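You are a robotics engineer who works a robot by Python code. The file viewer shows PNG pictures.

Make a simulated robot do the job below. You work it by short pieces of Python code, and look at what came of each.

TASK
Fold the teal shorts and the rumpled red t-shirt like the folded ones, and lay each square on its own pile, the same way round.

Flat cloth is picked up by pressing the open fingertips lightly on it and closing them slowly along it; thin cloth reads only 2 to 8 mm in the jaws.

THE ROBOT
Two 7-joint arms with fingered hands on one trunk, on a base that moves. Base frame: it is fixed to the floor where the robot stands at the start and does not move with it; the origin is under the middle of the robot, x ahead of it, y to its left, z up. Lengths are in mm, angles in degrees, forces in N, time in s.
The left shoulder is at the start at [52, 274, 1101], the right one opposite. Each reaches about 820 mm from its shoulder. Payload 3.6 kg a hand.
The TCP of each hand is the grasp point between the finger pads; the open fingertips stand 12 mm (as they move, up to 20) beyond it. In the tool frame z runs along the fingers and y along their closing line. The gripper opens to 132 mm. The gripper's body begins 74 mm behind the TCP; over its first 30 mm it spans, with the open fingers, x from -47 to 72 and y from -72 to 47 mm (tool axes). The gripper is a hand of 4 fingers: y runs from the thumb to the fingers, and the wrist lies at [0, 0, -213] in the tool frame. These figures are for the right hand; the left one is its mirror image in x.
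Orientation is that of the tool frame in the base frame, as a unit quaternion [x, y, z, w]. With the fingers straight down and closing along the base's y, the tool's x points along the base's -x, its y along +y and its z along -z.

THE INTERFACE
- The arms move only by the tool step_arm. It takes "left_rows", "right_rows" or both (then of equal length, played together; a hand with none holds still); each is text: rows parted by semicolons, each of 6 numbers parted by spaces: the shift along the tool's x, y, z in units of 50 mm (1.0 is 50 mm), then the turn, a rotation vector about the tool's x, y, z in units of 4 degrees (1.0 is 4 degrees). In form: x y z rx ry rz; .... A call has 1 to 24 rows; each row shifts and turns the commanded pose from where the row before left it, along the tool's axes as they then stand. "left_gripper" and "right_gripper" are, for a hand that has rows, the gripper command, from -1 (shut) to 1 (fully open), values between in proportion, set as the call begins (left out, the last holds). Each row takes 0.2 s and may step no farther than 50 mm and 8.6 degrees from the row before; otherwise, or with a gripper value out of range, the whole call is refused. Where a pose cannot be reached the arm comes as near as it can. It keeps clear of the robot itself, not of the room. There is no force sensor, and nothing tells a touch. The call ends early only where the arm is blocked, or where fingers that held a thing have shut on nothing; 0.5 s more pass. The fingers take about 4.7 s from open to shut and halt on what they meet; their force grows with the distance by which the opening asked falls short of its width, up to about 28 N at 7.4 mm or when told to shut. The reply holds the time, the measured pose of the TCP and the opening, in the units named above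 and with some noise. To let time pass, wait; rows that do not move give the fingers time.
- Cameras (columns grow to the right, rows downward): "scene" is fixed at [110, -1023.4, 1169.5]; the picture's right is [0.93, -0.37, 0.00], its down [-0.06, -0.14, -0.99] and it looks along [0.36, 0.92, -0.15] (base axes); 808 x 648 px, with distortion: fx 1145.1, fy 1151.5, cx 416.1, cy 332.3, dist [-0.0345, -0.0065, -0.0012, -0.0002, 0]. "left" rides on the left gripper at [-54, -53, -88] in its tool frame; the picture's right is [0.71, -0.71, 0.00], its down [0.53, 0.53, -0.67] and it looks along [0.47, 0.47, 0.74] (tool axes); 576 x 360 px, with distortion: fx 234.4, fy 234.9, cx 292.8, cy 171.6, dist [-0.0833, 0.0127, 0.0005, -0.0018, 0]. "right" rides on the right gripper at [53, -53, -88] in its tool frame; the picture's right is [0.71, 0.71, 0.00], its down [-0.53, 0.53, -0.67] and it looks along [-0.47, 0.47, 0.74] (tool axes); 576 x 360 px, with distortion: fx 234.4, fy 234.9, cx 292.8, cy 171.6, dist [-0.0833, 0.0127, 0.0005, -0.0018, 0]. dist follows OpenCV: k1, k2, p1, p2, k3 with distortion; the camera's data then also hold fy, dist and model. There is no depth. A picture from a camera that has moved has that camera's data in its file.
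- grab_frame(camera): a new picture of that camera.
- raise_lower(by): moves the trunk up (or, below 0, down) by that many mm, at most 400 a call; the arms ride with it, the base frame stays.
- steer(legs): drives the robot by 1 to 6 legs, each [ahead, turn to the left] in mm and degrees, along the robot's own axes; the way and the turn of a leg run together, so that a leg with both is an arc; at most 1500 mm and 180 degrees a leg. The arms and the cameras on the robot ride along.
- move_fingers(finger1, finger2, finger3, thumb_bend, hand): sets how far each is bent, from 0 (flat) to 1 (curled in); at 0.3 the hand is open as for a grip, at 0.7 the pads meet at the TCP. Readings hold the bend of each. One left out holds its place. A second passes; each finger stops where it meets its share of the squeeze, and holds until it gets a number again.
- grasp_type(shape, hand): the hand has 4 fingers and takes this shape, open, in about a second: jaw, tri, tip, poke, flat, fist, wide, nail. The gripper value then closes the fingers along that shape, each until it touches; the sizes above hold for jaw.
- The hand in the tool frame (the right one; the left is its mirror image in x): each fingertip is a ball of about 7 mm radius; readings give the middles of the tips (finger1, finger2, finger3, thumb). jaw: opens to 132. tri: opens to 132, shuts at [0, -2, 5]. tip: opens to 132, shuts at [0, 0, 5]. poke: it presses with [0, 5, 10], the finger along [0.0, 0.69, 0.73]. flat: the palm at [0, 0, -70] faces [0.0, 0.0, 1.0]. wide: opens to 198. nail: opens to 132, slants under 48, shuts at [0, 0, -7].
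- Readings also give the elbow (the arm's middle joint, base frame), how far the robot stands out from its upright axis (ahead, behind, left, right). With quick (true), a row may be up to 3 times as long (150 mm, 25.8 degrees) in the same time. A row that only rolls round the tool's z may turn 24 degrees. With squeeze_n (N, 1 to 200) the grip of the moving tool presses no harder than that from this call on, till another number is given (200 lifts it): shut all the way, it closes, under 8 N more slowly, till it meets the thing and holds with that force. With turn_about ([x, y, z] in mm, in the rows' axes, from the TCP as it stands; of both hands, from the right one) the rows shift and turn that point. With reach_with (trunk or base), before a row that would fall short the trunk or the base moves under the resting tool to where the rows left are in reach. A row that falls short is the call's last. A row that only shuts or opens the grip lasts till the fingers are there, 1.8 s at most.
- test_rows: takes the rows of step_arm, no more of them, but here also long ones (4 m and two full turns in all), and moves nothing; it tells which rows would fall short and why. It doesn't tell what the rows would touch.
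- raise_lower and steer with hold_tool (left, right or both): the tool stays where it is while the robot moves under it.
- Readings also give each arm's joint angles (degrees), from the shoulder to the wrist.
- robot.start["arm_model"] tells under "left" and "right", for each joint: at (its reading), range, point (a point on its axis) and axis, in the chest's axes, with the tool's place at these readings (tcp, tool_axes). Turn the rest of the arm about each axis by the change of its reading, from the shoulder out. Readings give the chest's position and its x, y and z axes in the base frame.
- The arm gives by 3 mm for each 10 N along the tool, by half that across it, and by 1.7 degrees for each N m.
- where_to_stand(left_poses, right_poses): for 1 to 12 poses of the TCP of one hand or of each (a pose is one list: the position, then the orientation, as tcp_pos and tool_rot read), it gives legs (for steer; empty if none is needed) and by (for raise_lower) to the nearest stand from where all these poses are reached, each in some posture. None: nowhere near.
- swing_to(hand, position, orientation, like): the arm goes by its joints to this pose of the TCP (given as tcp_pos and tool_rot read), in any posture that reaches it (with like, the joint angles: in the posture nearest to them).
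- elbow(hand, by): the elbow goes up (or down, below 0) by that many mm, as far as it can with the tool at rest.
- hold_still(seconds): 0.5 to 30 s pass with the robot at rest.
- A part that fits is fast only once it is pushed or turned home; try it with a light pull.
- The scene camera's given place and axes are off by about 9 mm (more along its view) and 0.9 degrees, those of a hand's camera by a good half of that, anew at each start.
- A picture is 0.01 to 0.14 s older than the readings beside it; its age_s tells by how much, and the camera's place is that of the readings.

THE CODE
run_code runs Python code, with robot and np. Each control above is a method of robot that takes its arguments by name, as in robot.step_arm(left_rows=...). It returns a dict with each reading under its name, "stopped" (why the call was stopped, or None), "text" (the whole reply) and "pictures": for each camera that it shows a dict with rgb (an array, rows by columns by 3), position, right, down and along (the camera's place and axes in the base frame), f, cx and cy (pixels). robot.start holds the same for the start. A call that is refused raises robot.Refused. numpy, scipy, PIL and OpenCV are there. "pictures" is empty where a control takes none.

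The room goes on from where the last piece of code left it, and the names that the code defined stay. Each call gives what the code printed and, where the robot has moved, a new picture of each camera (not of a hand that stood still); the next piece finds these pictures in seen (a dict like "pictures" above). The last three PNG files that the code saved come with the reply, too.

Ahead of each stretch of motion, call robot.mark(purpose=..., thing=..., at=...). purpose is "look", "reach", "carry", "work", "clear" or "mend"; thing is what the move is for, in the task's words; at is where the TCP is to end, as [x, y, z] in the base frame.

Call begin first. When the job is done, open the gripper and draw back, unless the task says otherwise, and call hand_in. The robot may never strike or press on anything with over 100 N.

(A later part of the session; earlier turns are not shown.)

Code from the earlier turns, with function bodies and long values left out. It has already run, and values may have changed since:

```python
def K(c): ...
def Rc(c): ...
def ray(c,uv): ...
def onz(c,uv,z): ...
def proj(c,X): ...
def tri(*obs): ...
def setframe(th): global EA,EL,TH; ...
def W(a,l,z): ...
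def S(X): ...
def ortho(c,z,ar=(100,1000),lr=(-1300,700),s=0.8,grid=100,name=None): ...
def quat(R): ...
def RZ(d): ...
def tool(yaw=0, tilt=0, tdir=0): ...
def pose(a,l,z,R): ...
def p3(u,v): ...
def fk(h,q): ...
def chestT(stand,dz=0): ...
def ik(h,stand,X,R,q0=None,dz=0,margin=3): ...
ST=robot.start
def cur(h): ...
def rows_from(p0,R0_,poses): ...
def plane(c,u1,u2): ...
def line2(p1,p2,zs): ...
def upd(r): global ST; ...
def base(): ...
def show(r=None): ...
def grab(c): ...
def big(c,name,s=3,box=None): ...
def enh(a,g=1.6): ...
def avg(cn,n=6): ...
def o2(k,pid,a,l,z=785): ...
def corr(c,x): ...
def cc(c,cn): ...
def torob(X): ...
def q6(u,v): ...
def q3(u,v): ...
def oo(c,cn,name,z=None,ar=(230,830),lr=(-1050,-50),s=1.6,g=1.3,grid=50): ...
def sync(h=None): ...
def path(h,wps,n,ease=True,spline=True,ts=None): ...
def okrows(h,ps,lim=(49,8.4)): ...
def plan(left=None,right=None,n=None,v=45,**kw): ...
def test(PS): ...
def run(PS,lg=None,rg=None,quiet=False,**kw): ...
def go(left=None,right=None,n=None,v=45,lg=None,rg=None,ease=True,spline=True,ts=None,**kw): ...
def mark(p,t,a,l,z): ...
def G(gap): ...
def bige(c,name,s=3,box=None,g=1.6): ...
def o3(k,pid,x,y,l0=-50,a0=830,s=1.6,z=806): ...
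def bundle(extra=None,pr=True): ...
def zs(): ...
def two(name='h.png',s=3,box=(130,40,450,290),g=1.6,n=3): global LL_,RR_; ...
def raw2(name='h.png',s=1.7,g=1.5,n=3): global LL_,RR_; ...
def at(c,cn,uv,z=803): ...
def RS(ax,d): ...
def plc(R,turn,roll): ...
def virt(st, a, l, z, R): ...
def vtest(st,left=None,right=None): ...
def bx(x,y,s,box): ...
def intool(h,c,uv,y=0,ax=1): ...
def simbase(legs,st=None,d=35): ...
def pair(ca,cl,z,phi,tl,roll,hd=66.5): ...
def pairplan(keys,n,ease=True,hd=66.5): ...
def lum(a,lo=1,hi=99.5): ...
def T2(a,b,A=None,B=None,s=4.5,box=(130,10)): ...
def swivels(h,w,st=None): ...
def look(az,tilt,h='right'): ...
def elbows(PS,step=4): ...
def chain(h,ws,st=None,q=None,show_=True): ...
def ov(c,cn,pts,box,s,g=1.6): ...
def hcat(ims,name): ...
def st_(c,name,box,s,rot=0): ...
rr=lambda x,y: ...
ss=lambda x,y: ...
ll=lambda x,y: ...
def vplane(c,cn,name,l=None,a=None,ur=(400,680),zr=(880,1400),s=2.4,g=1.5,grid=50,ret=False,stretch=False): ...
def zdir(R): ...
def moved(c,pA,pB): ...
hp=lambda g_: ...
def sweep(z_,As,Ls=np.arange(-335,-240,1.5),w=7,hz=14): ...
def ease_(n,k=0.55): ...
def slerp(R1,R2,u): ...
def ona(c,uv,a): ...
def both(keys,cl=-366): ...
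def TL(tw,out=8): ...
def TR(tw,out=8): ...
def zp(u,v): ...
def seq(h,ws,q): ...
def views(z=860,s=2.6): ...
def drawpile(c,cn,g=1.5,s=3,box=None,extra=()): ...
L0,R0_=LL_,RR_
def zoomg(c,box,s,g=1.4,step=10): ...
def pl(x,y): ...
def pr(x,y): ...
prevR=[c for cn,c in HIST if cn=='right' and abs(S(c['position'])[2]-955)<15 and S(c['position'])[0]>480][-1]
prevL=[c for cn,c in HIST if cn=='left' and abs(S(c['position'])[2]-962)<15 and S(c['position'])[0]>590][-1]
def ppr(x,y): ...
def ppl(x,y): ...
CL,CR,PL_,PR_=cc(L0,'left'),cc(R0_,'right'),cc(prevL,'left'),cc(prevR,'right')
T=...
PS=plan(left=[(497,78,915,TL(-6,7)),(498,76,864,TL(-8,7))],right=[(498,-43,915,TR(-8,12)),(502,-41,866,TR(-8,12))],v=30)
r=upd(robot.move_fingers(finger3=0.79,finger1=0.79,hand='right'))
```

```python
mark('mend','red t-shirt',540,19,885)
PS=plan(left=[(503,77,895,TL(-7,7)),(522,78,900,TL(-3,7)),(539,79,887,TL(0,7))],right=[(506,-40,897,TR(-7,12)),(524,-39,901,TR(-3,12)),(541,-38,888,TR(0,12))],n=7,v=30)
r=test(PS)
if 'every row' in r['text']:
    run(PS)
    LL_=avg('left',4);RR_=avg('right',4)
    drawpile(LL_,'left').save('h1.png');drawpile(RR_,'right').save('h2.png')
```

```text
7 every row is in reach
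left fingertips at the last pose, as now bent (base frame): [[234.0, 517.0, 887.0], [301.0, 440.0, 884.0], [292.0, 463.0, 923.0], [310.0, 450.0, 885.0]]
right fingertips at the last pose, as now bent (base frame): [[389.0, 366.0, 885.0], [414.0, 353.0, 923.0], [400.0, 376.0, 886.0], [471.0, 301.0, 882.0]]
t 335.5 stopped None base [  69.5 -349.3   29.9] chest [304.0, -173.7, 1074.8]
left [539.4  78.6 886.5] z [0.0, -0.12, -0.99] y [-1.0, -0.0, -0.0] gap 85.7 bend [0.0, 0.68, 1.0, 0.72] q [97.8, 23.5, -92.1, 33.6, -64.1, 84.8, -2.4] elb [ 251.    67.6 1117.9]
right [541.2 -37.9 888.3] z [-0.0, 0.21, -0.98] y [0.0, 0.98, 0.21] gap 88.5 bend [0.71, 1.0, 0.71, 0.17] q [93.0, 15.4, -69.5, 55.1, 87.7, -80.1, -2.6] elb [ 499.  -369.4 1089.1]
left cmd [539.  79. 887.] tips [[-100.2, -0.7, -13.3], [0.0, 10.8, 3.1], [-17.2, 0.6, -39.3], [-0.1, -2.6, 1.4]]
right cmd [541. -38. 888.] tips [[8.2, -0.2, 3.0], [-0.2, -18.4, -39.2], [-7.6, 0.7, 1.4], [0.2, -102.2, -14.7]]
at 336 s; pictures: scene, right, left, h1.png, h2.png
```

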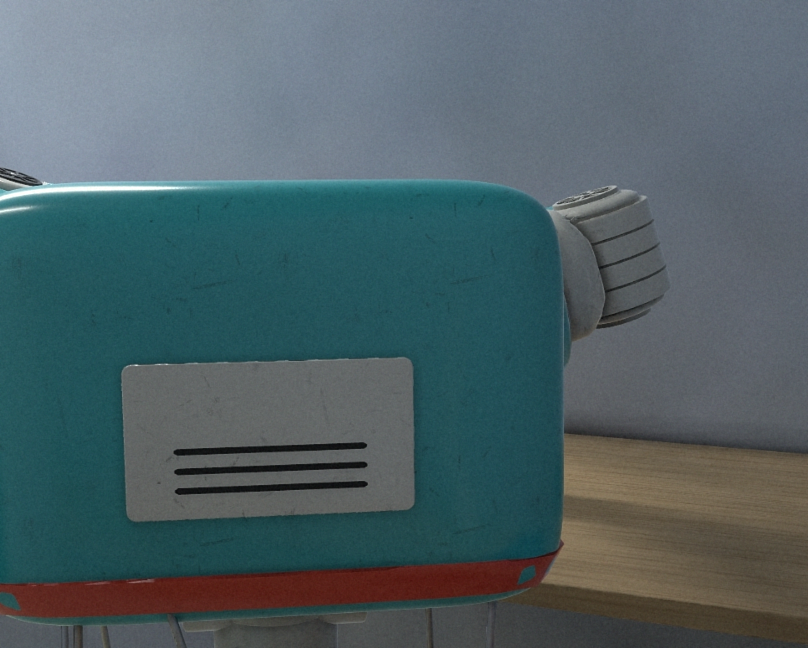

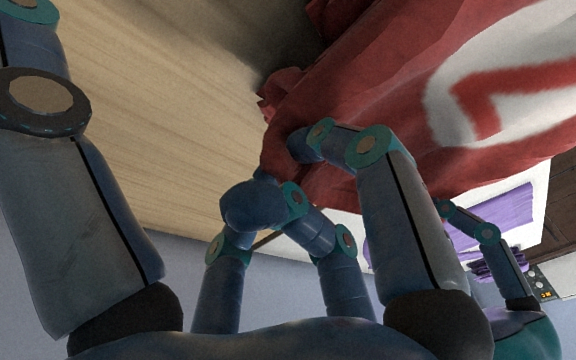

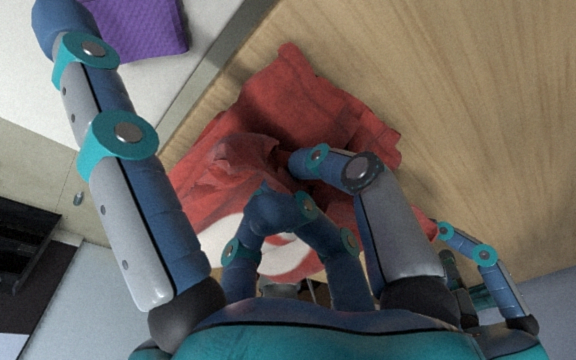

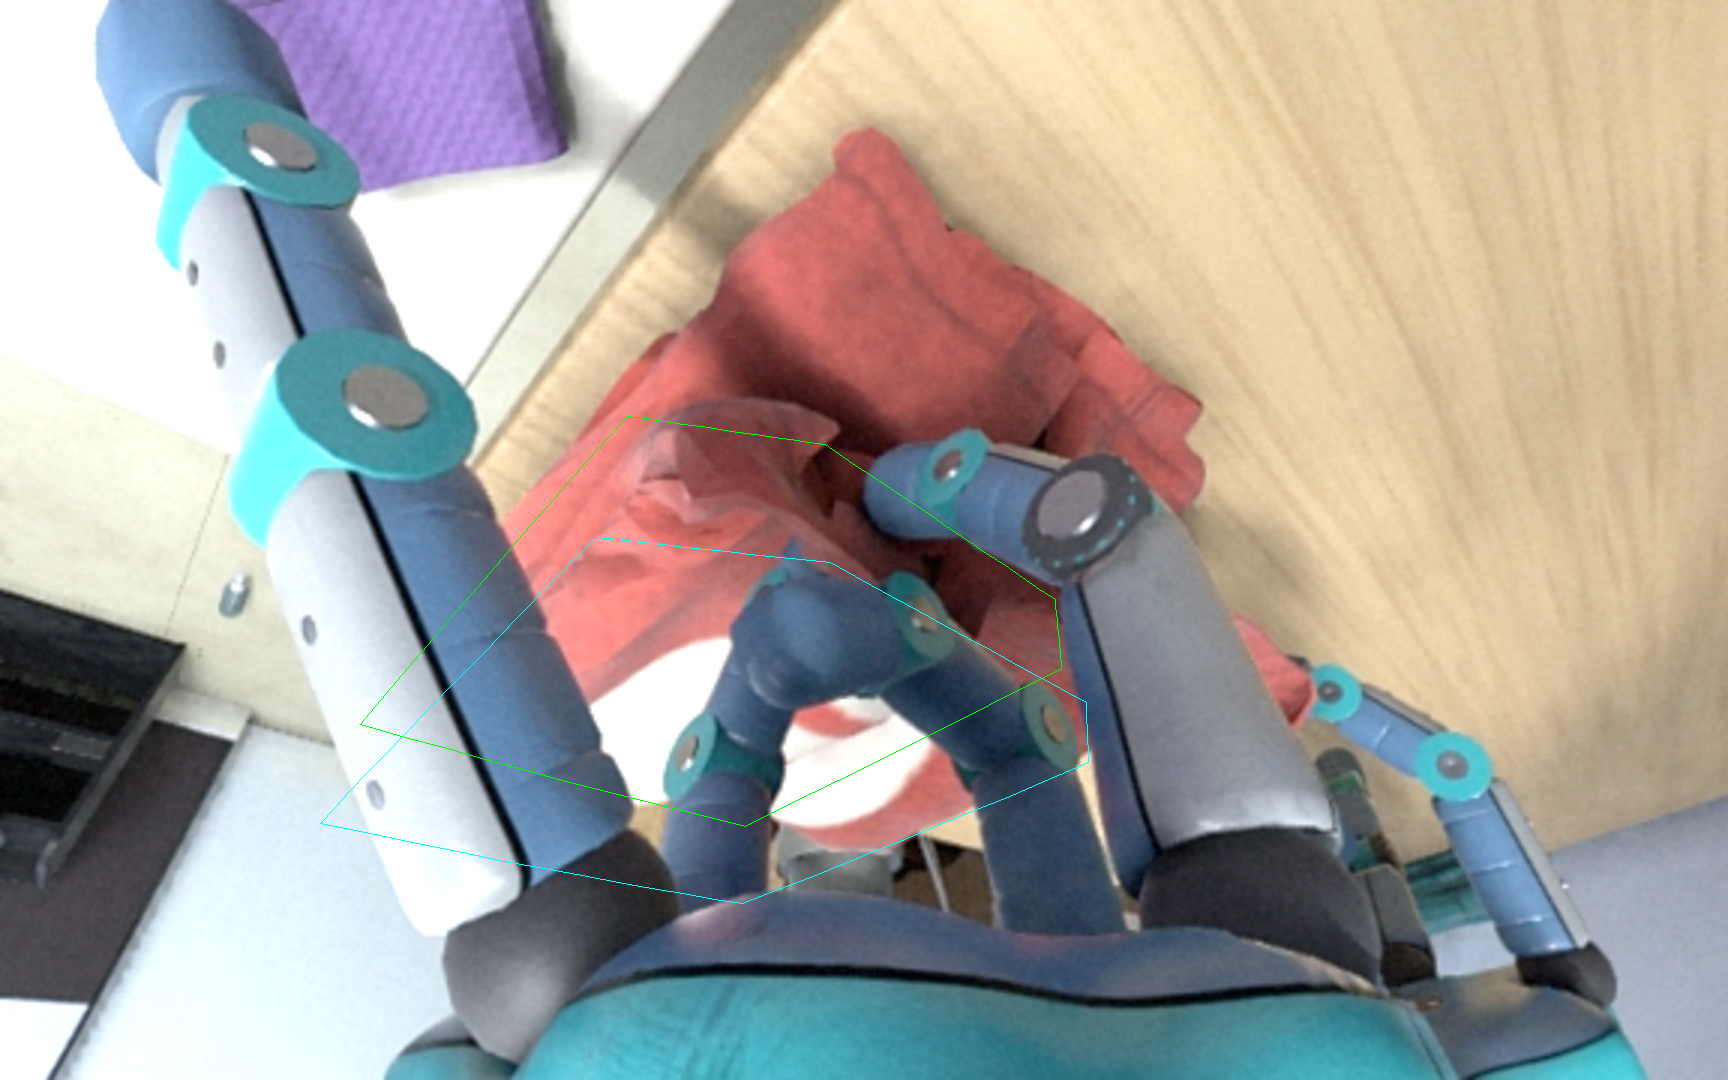

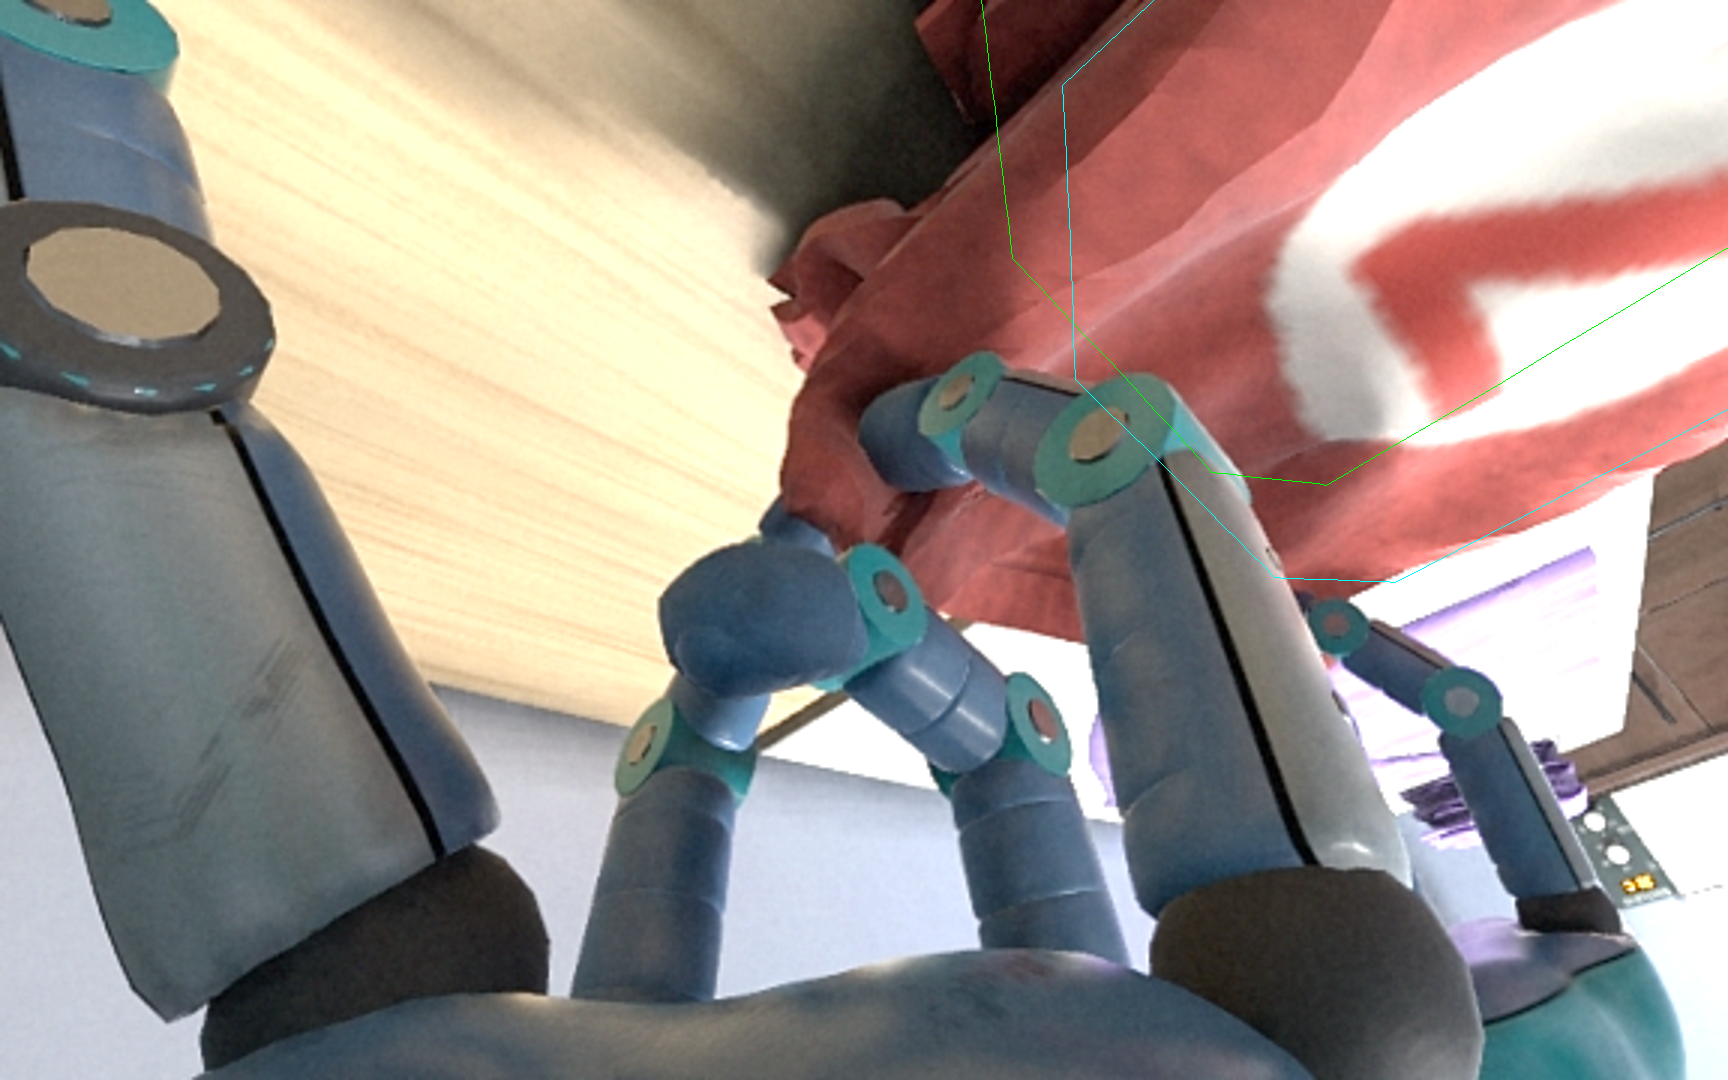

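```python
p3=lambda x,y:(x/3-.5,y/3-.5)
print('hemLstitch',at(LL_,'left',p3(838,175),817.4),'was 553.6,96.5')
print('hole',at(LL_,'left',p3(1042,440),836.8),'was 540.3,20.5')
print('hemR',at(RR_,'right',p3(770,310),815.4),'was 562.7,-40.4')
for z in (870,878,886): print(z,'seven corner',at(RR_,'right',p3(1352,270),z),'bar left',at(RR_,'right',p3(1430,418),z),at(RR_,'right',p3(1500,385),z),'| L bar',at(LL_,'left',p3(800,716),z),at(LL_,'left',p3(835,738),z))
print('shoulder tip',[at(LL_,'left',p3(838,430),z) for z in (865,875,885)])
```

```text
hemLstitch [551.8 101.5 817.4] was 553.6,96.5
hole [544.2  25.  836.8] was 540.3,20.5
hemR [563.4 -38.6 815.4] was 562.7,-40.4
870 seven corner [469.5   3.1 870. ] bar left [466.4  58.8 870. ] [451.7  62.  870. ] | L bar [445.8  21.2 870. ] [441.2   3.2 870. ]
878 seven corner [471.7  -6.6 878. ] bar left [468.9  44.2 878. ] [455.6  47.1 878. ] | L bar [457.5  31.3 878. ] [453.3  14.8 878. ]
886 seven corner [474.  -16.2 886. ] bar left [471.4  29.5 886. ] [459.4  32.1 886. ] | L bar [469.1  41.4 886. ] [465.4  26.3 886. ]
shoulder tip [array([528.9,  82.8, 865. ]), array([534.7,  88.8, 875. ]), array([540.5,  94.8, 885. ])]
at 336 s; pictures: none, as the robot has not moved
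```

```python
mark('mend','red t-shirt',544,20,872)
PS=plan(left=[(543,80,872,TL(2,7))],right=[(545,-39,873,TR(2,12))],n=2)
r=test(PS)
if 'every row' in r['text']:
    run(PS,quiet=True)
    mark('clear','red t-shirt',440,20,985)
    r=upd(robot.move_fingers(thumb_bend=0.53,finger2=0.58,hand='left'))
    r=upd(robot.move_fingers(finger3=0.53,finger1=0.58,hand='right'))
    two('h1.png',s=3,g=1.6,n=2)
    PS=plan(left=[(540,80,915,TL(2,7)),(440,85,985,TL(4,7))],right=[(540,-41,915,TR(2,12)),(415,-50,985,TR(0,15))],v=32)
    r=test(PS)
    if 'every row' in r['text']:
        run(PS)
        views(865)
```

```text
2 every row is in reach
left fingertips at the last pose, as now bent (base frame): [[236.0, 521.0, 872.0], [303.0, 444.0, 868.0], [293.0, 466.0, 908.0], [312.0, 454.0, 870.0]]
right fingertips at the last pose, as now bent (base frame): [[393.0, 368.0, 870.0], [417.0, 355.0, 908.0], [403.0, 379.0, 872.0], [475.0, 303.0, 867.0]]
8 every row is in reach
left fingertips at the last pose, as now bent (base frame): [[162.0, 449.0, 985.0], [218.0, 359.0, 978.0], [219.0, 393.0, 1021.0], [260.0, 405.0, 982.0]]
right fingertips at the last pose, as now bent (base frame): [[299.0, 251.0, 980.0], [339.0, 252.0, 1018.0], [341.0, 296.0, 981.0], [394.0, 201.0, 973.0]]
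t 343.2 stopped None base [  69.5 -349.3   29.9] chest [304.0, -173.6, 1074.3]
left [440.3  84.7 984.9] z [0.08, -0.12, -0.99] y [-1.0, -0.0, -0.08] gap 91.8 bend [0.0, 0.57, 1.0, 0.53] q [107.3, 54.0, -91.6, 80.3, -62.4, 80.1, 15.0] elb [ 139.2  163.1 1206. ]
right [414.8 -50.  985.6] z [0.01, 0.26, -0.97] y [0.0, 0.97, 0.26] gap 92.4 bend [0.57, 1.0, 0.53, 0.17] q [101.1, 19.3, -64.3, 81.6, 90.1, -86.0, 23.6] elb [ 500.3 -376.4 1142. ]
left cmd [440.  85. 985.] tips [[-100.2, -0.7, -13.3], [-0.2, 28.5, 5.3], [-17.2, 0.6, -39.3], [0.4, -33.9, 4.8]]
right cmd [415. -50. 985.] tips [[28.4, -1.1, 4.2], [-0.2, -18.4, -39.2], [-34.3, -0.3, 5.1], [0.2, -102.2, -14.7]]
at 343 s; pictures: scene, right, left, h1.png, h.png, h2.png
```

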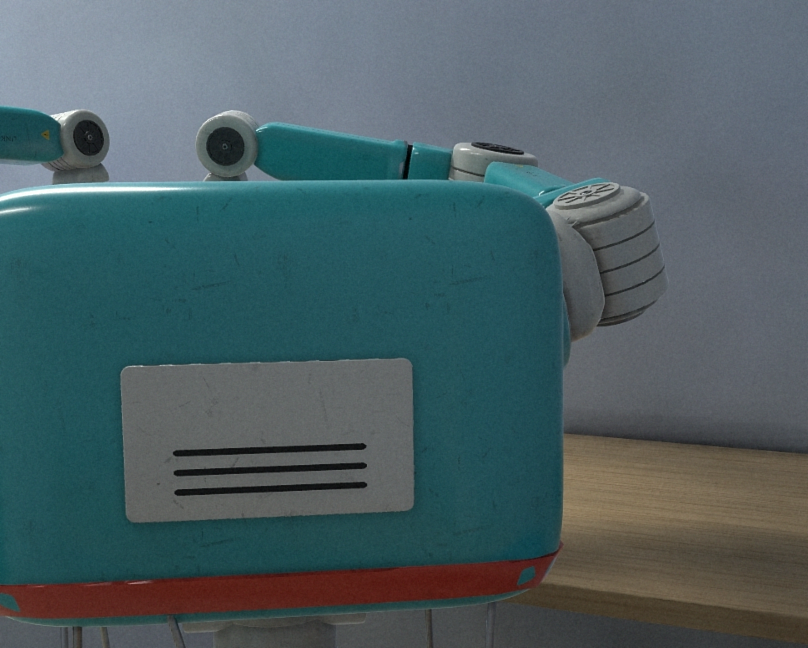

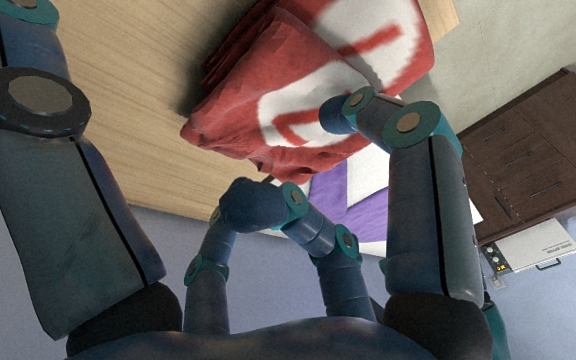

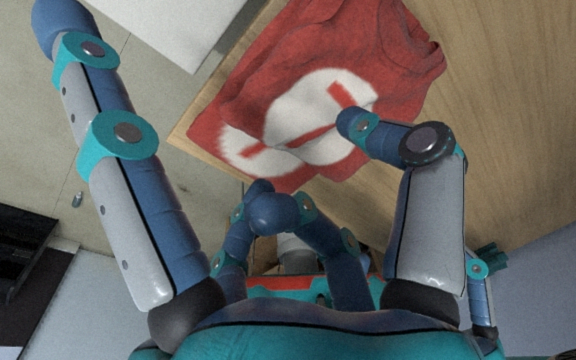

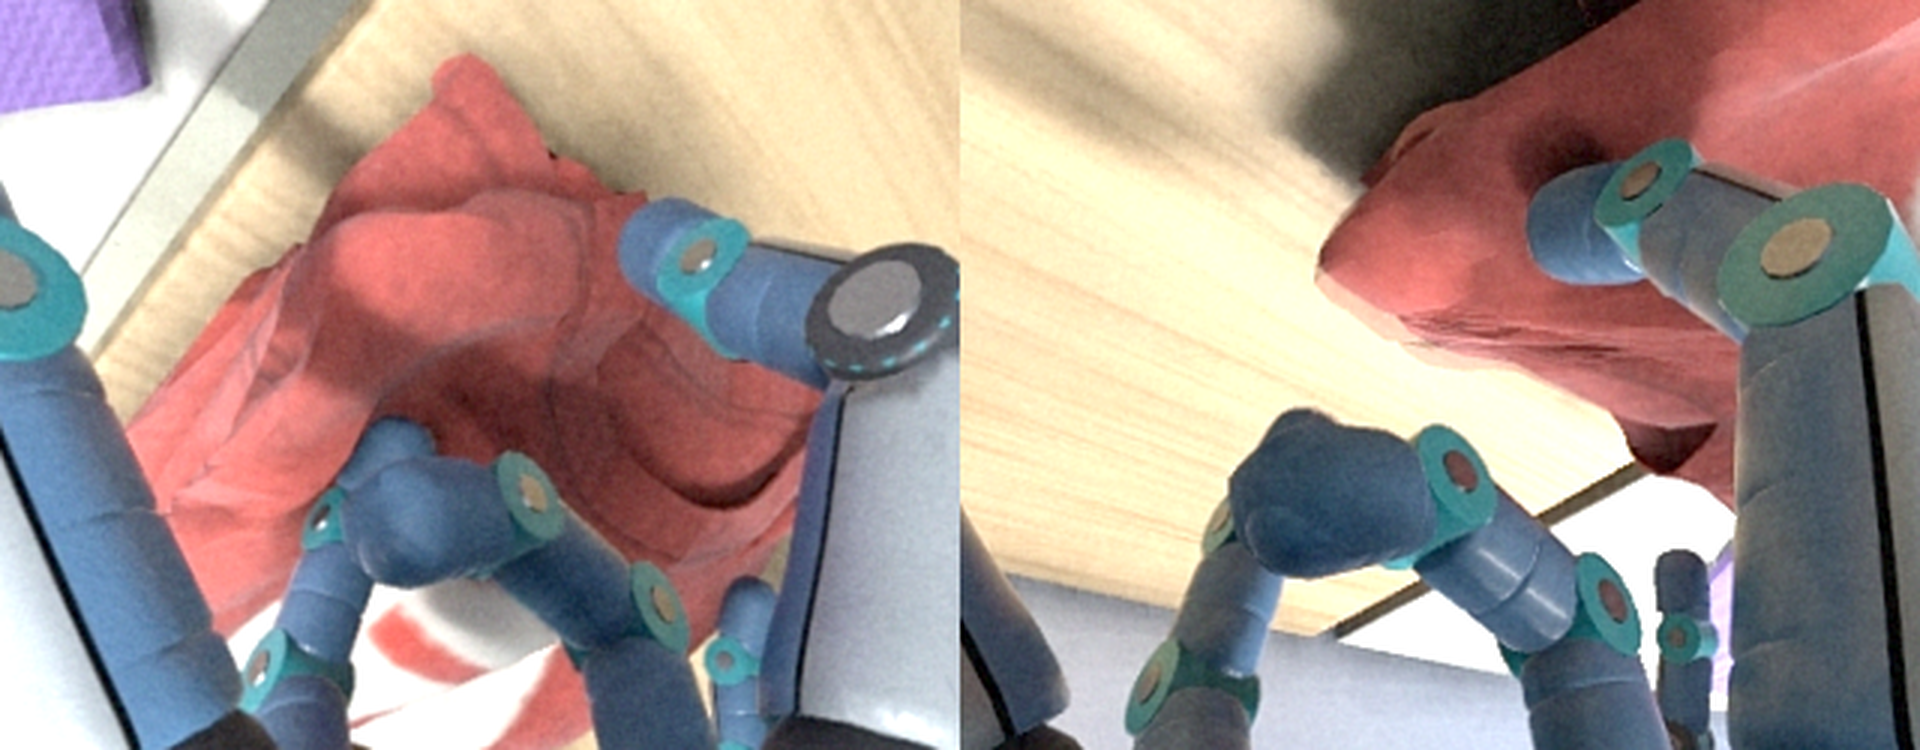

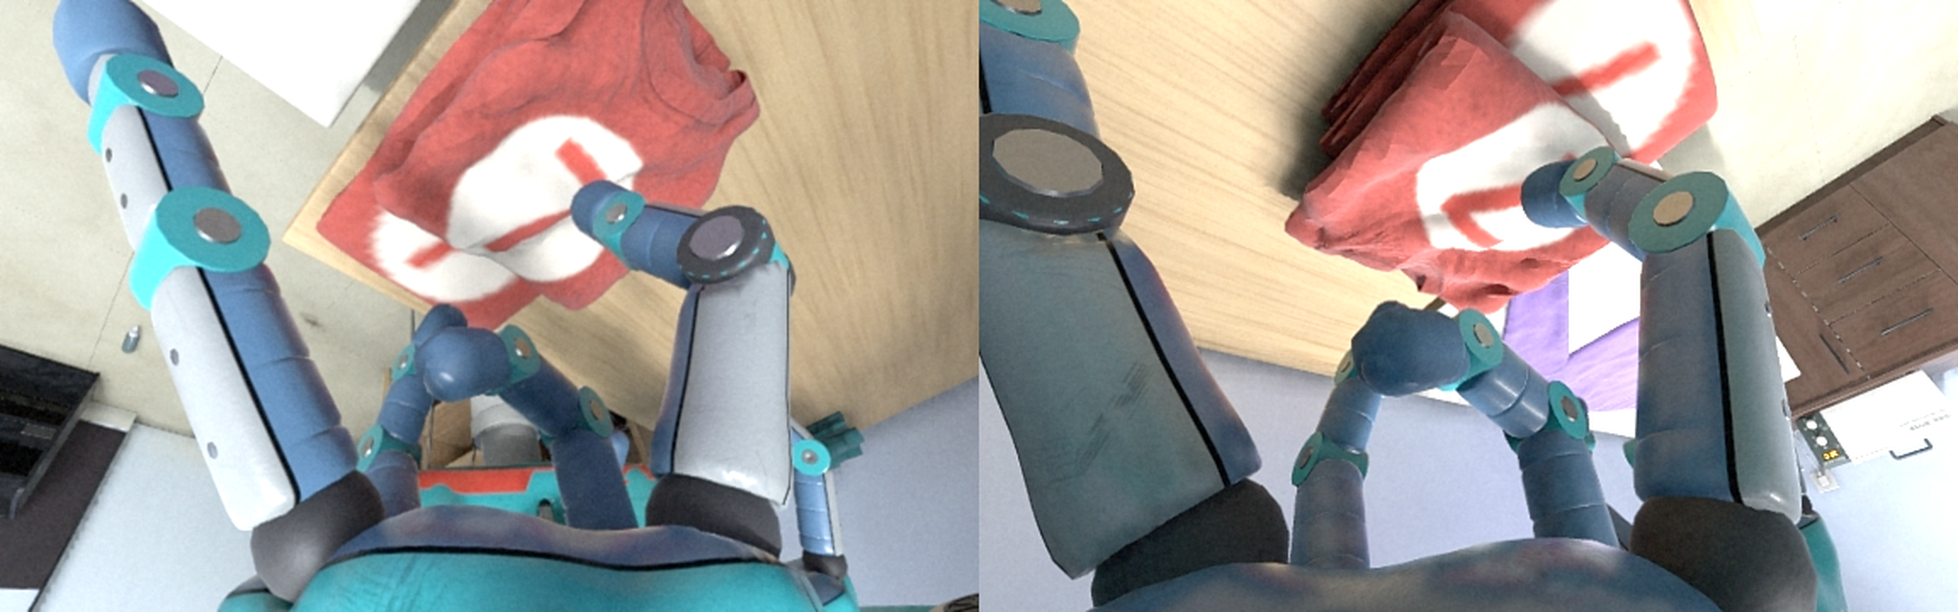

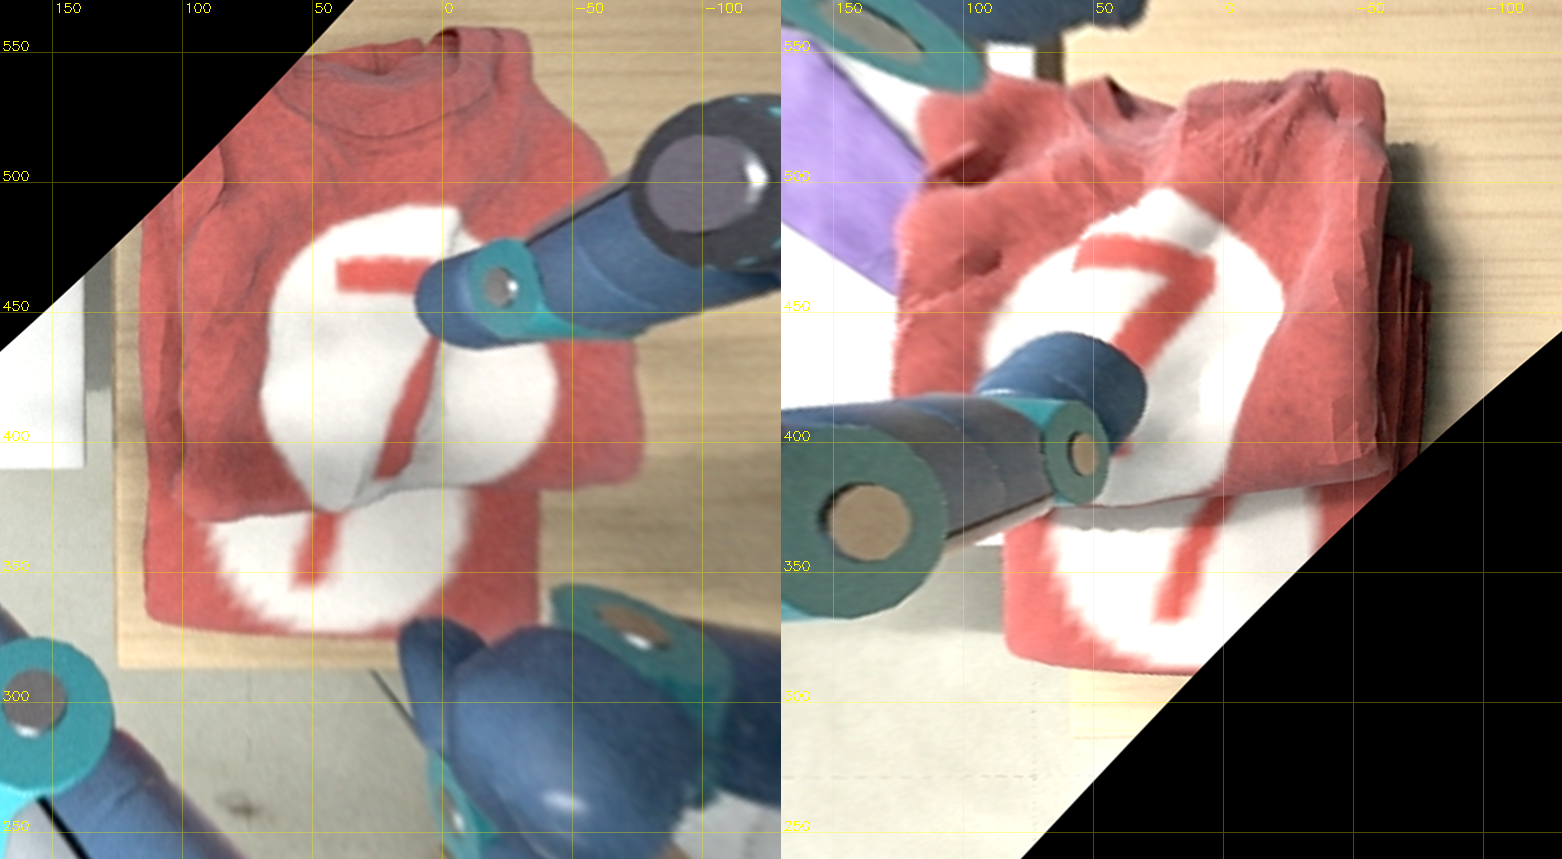

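```python
mark('mend','red t-shirt',413,19,855)
r=upd(robot.move_fingers(thumb_bend=0.58,finger2=0.58,hand='left'))
r=upd(robot.move_fingers(finger3=0.58,finger1=0.58,hand='right'))
PS=plan(left=[(409,73,905,TL(0,7)),(408,72,855,TL(0,7))],right=[(419,-37,905,TR(0,14)),(419,-36,855,TR(0,14))],v=26)
r=test(PS)
if 'every row' in r['text']:
    run(PS)
    raw2('h.png',s=1.7,g=1.4,n=3)
```

```text
7 every row is in reach
left fingertips at the last pose, as now bent (base frame): [[150.0, 416.0, 855.0], [206.0, 327.0, 850.0], [209.0, 362.0, 891.0], [244.0, 368.0, 850.0]]
right fingertips at the last pose, as now bent (base frame): [[291.0, 263.0, 851.0], [331.0, 265.0, 889.0], [329.0, 304.0, 851.0], [386.0, 213.0, 845.0]]
t 346.8 stopped None base [  69.5 -349.3   29.9] chest [303.7, -175.6, 1076.0]
left [409.1  71.6 861.6] z [0.02, -0.12, -0.99] y [-1.0, -0.0, -0.02] gap 89.5 bend [0.0, 0.57, 1.0, 0.56] q [97.1, 53.4, -96.4, 90.1, -70.2, 68.3, 20.9] elb [ 139.8  178.5 1155.9]
right [419.4 -35.6 861.4] z [0.01, 0.25, -0.97] y [0.0, 0.97, 0.25] gap 92.0 bend [0.58, 1.0, 0.57, 0.17] q [91.1, 14.2, -73.5, 78.3, 81.2, -75.4, 22.4] elb [ 496.9 -367.2 1076. ]
left cmd [408.  72. 855.] tips [[-100.2, -0.7, -13.3], [-0.2, 28.5, 5.3], [-17.2, 0.6, -39.3], [-0.3, -26.5, 4.1]]
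right cmd [419. -36. 855.] tips [[27.6, 0.0, 4.7], [-0.2, -18.4, -39.2], [-27.7, 0.0, 5.1], [0.2, -102.2, -14.7]]
at 347 s; pictures: scene, right, left, h.png
```

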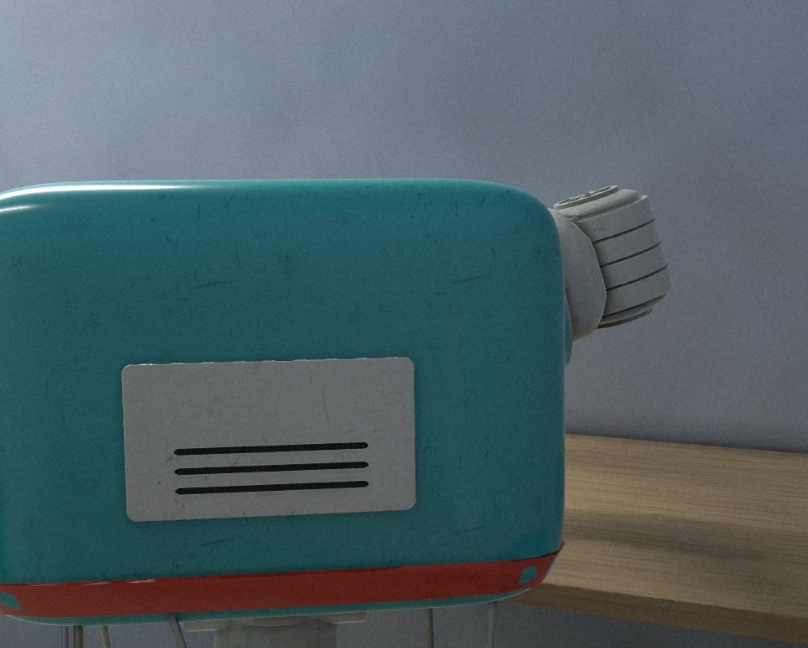

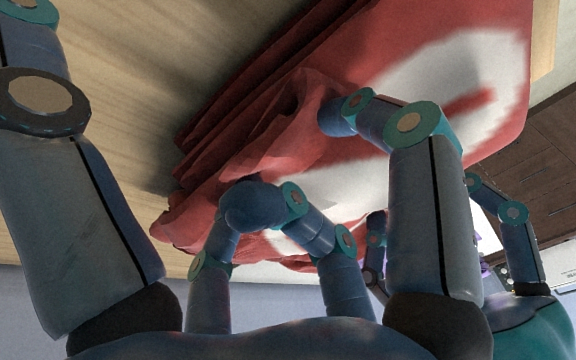

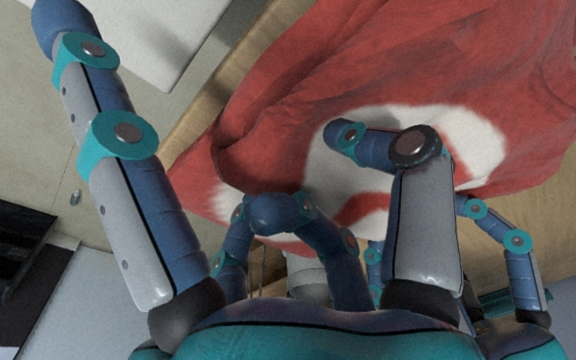

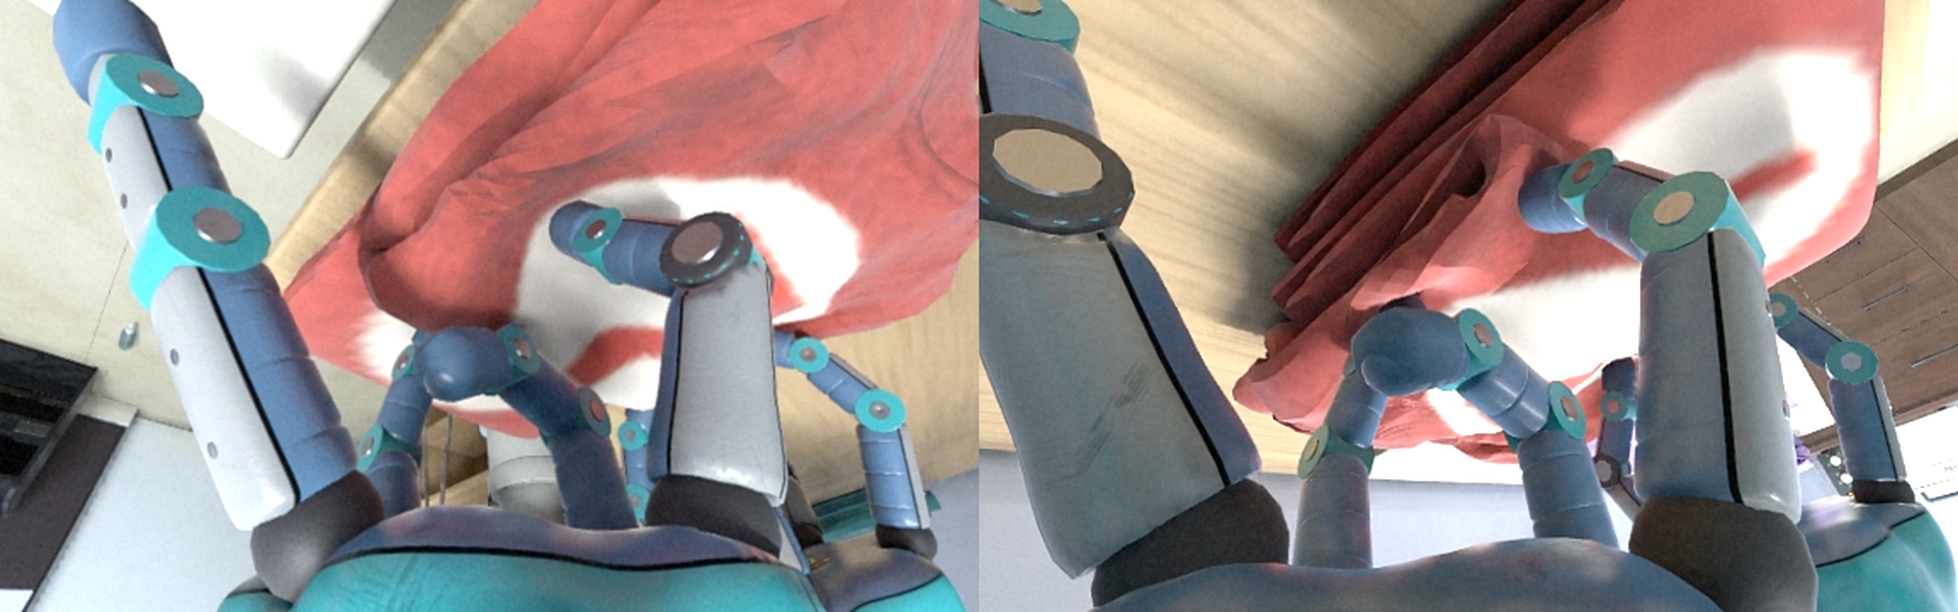

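```python
go(left=[(408,72,859,TL(0,7))],right=[(419,-36,859,TR(0,14))],n=1,quiet=True)
print(S(ST['left_tcp_pos']),S(ST['right_tcp_pos']))
r=upd(robot.move_fingers(thumb_bend=0.66,finger2=0.66,hand='left'))
r=upd(robot.move_fingers(finger3=0.66,finger1=0.66,hand='right'))
print(S(ST['left_tcp_pos']),S(ST['right_tcp_pos']),r['left_fingertips'],r['right_fingertips'])
raw2('h.png',s=1.7,g=1.4,n=2)
```

```text
[409.2  71.6 862.4] [419.2 -35.8 862.2]
[409.7  70.2 861.6] [419.4 -35.6 863.5] [[-100.2, -0.7, -13.3], [-0.1, 16.1, 5.9], [-17.2, 0.6, -39.3], [-0.1, -13.0, 3.0]] [[17.8, -0.2, 7.1], [-0.2, -18.4, -39.2], [-17.0, -0.6, 7.1], [0.2, -102.2, -14.7]]
at 351 s; pictures: scene, h.png
```

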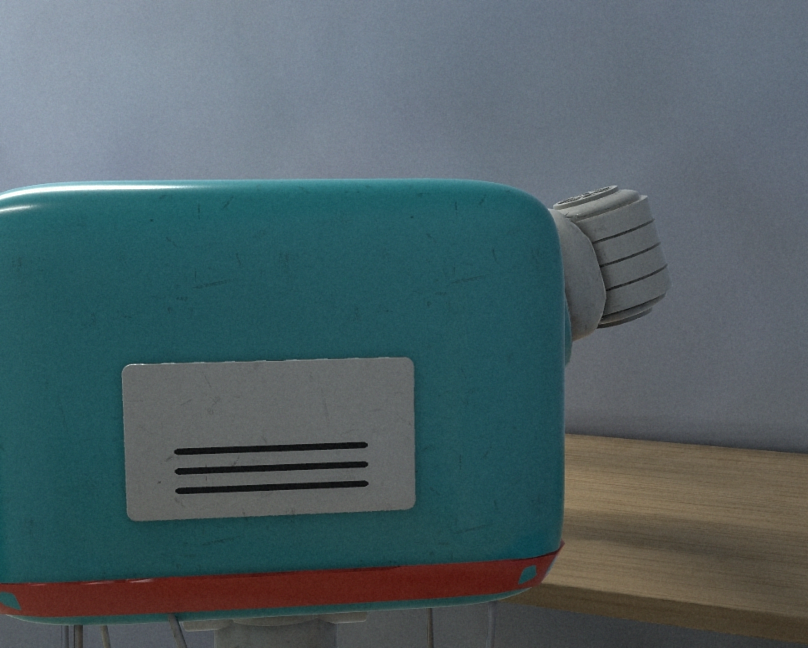

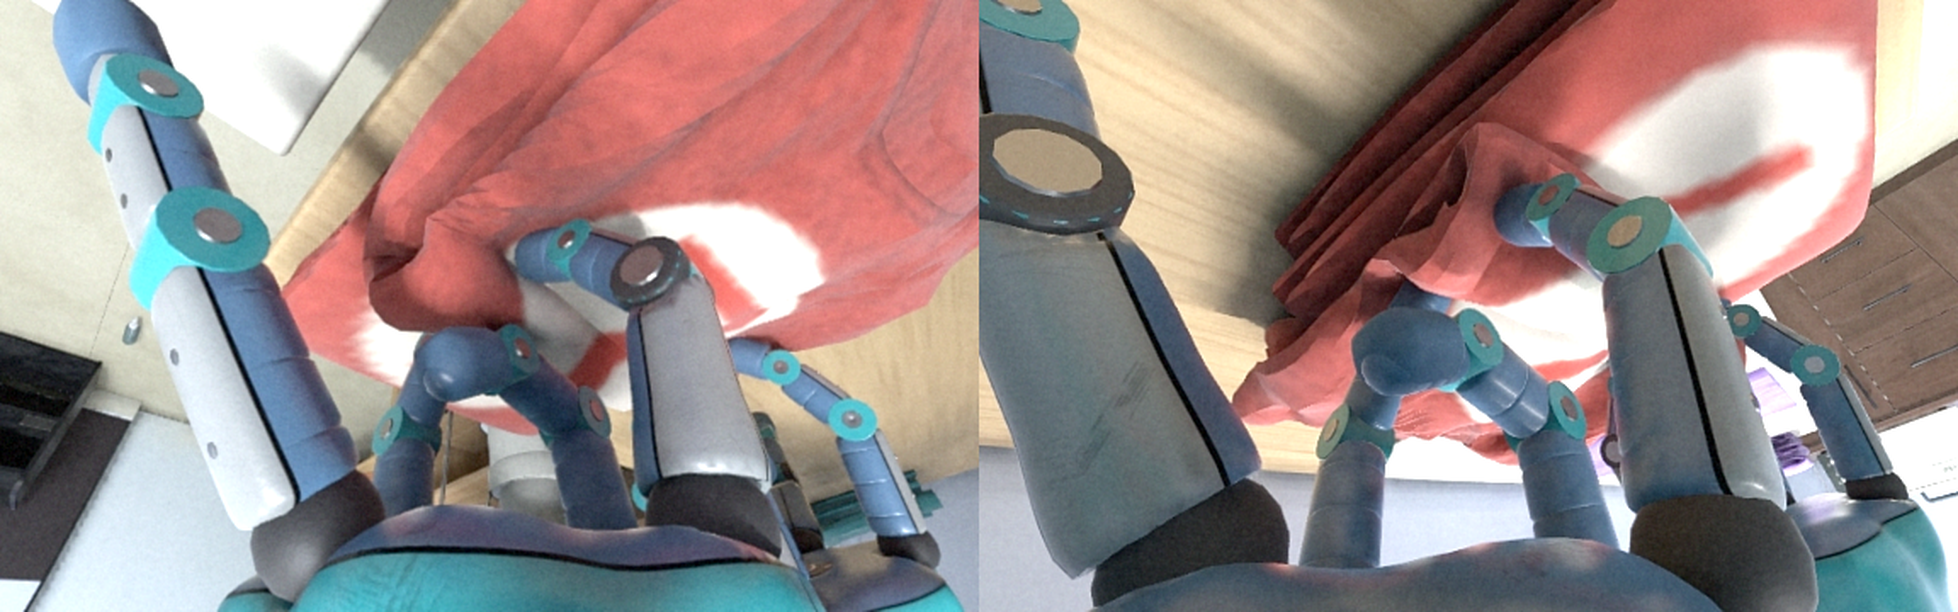

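```python
r=upd(robot.move_fingers(thumb_bend=0.8,finger2=0.8,hand='left'))
r=upd(robot.move_fingers(finger3=0.8,finger1=0.8,hand='right'))
print(S(ST['left_tcp_pos']),S(ST['right_tcp_pos']),r['left_fingertips'],r['right_fingertips'])
raw2('h1.png',s=1.7,g=1.4,n=2)
mark('mend','red t-shirt',400,19,886)
go(left=[(398,72,886,TL(0,7))],right=[(406,-36,886,TR(0,14))],n=3)
raw2('h.png',s=1.7,g=1.4,n=2)
```

```text
[409.6  70.3 861.3] [418.5 -35.5 861.4] [[-100.2, -0.7, -13.3], [-0.1, 16.1, 5.9], [-17.2, 0.6, -39.3], [-0.1, -3.8, 3.2]] [[8.3, 0.6, 2.8], [-0.2, -18.4, -39.2], [-6.8, -0.2, 2.4], [0.2, -102.2, -14.7]]
t 354.0 stopped None base [  69.5 -349.3   29.9] chest [303.7, -173.7, 1075.5]
left [398.3  72.  885.3] z [0.0, -0.12, -0.99] y [-1.0, -0.0, -0.0] gap 85.8 bend [0.0, 0.64, 1.0, 0.72] q [99.3, 56.0, -95.4, 92.7, -68.6, 71.3, 21.5] elb [ 128.6  181.8 1169.9]
right [406.5 -35.7 886.1] z [0.0, 0.24, -0.97] y [0.0, 0.97, 0.24] gap 88.6 bend [0.7, 1.0, 0.71, 0.17] q [93.5, 14.1, -71.6, 80.0, 82.9, -78.2, 24.5] elb [ 494.1 -362.7 1090.1]
left cmd [398.  72. 886.] tips [[-100.2, -0.7, -13.3], [-0.1, 16.1, 5.9], [-17.2, 0.6, -39.3], [-0.5, -2.7, 2.1]]
right cmd [406. -36. 886.] tips [[7.4, -0.2, 3.7], [-0.2, -18.4, -39.2], [-6.8, -0.2, 2.4], [0.2, -102.2, -14.7]]
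at 354 s; pictures: scene, right, left, h1.png, h.png
```

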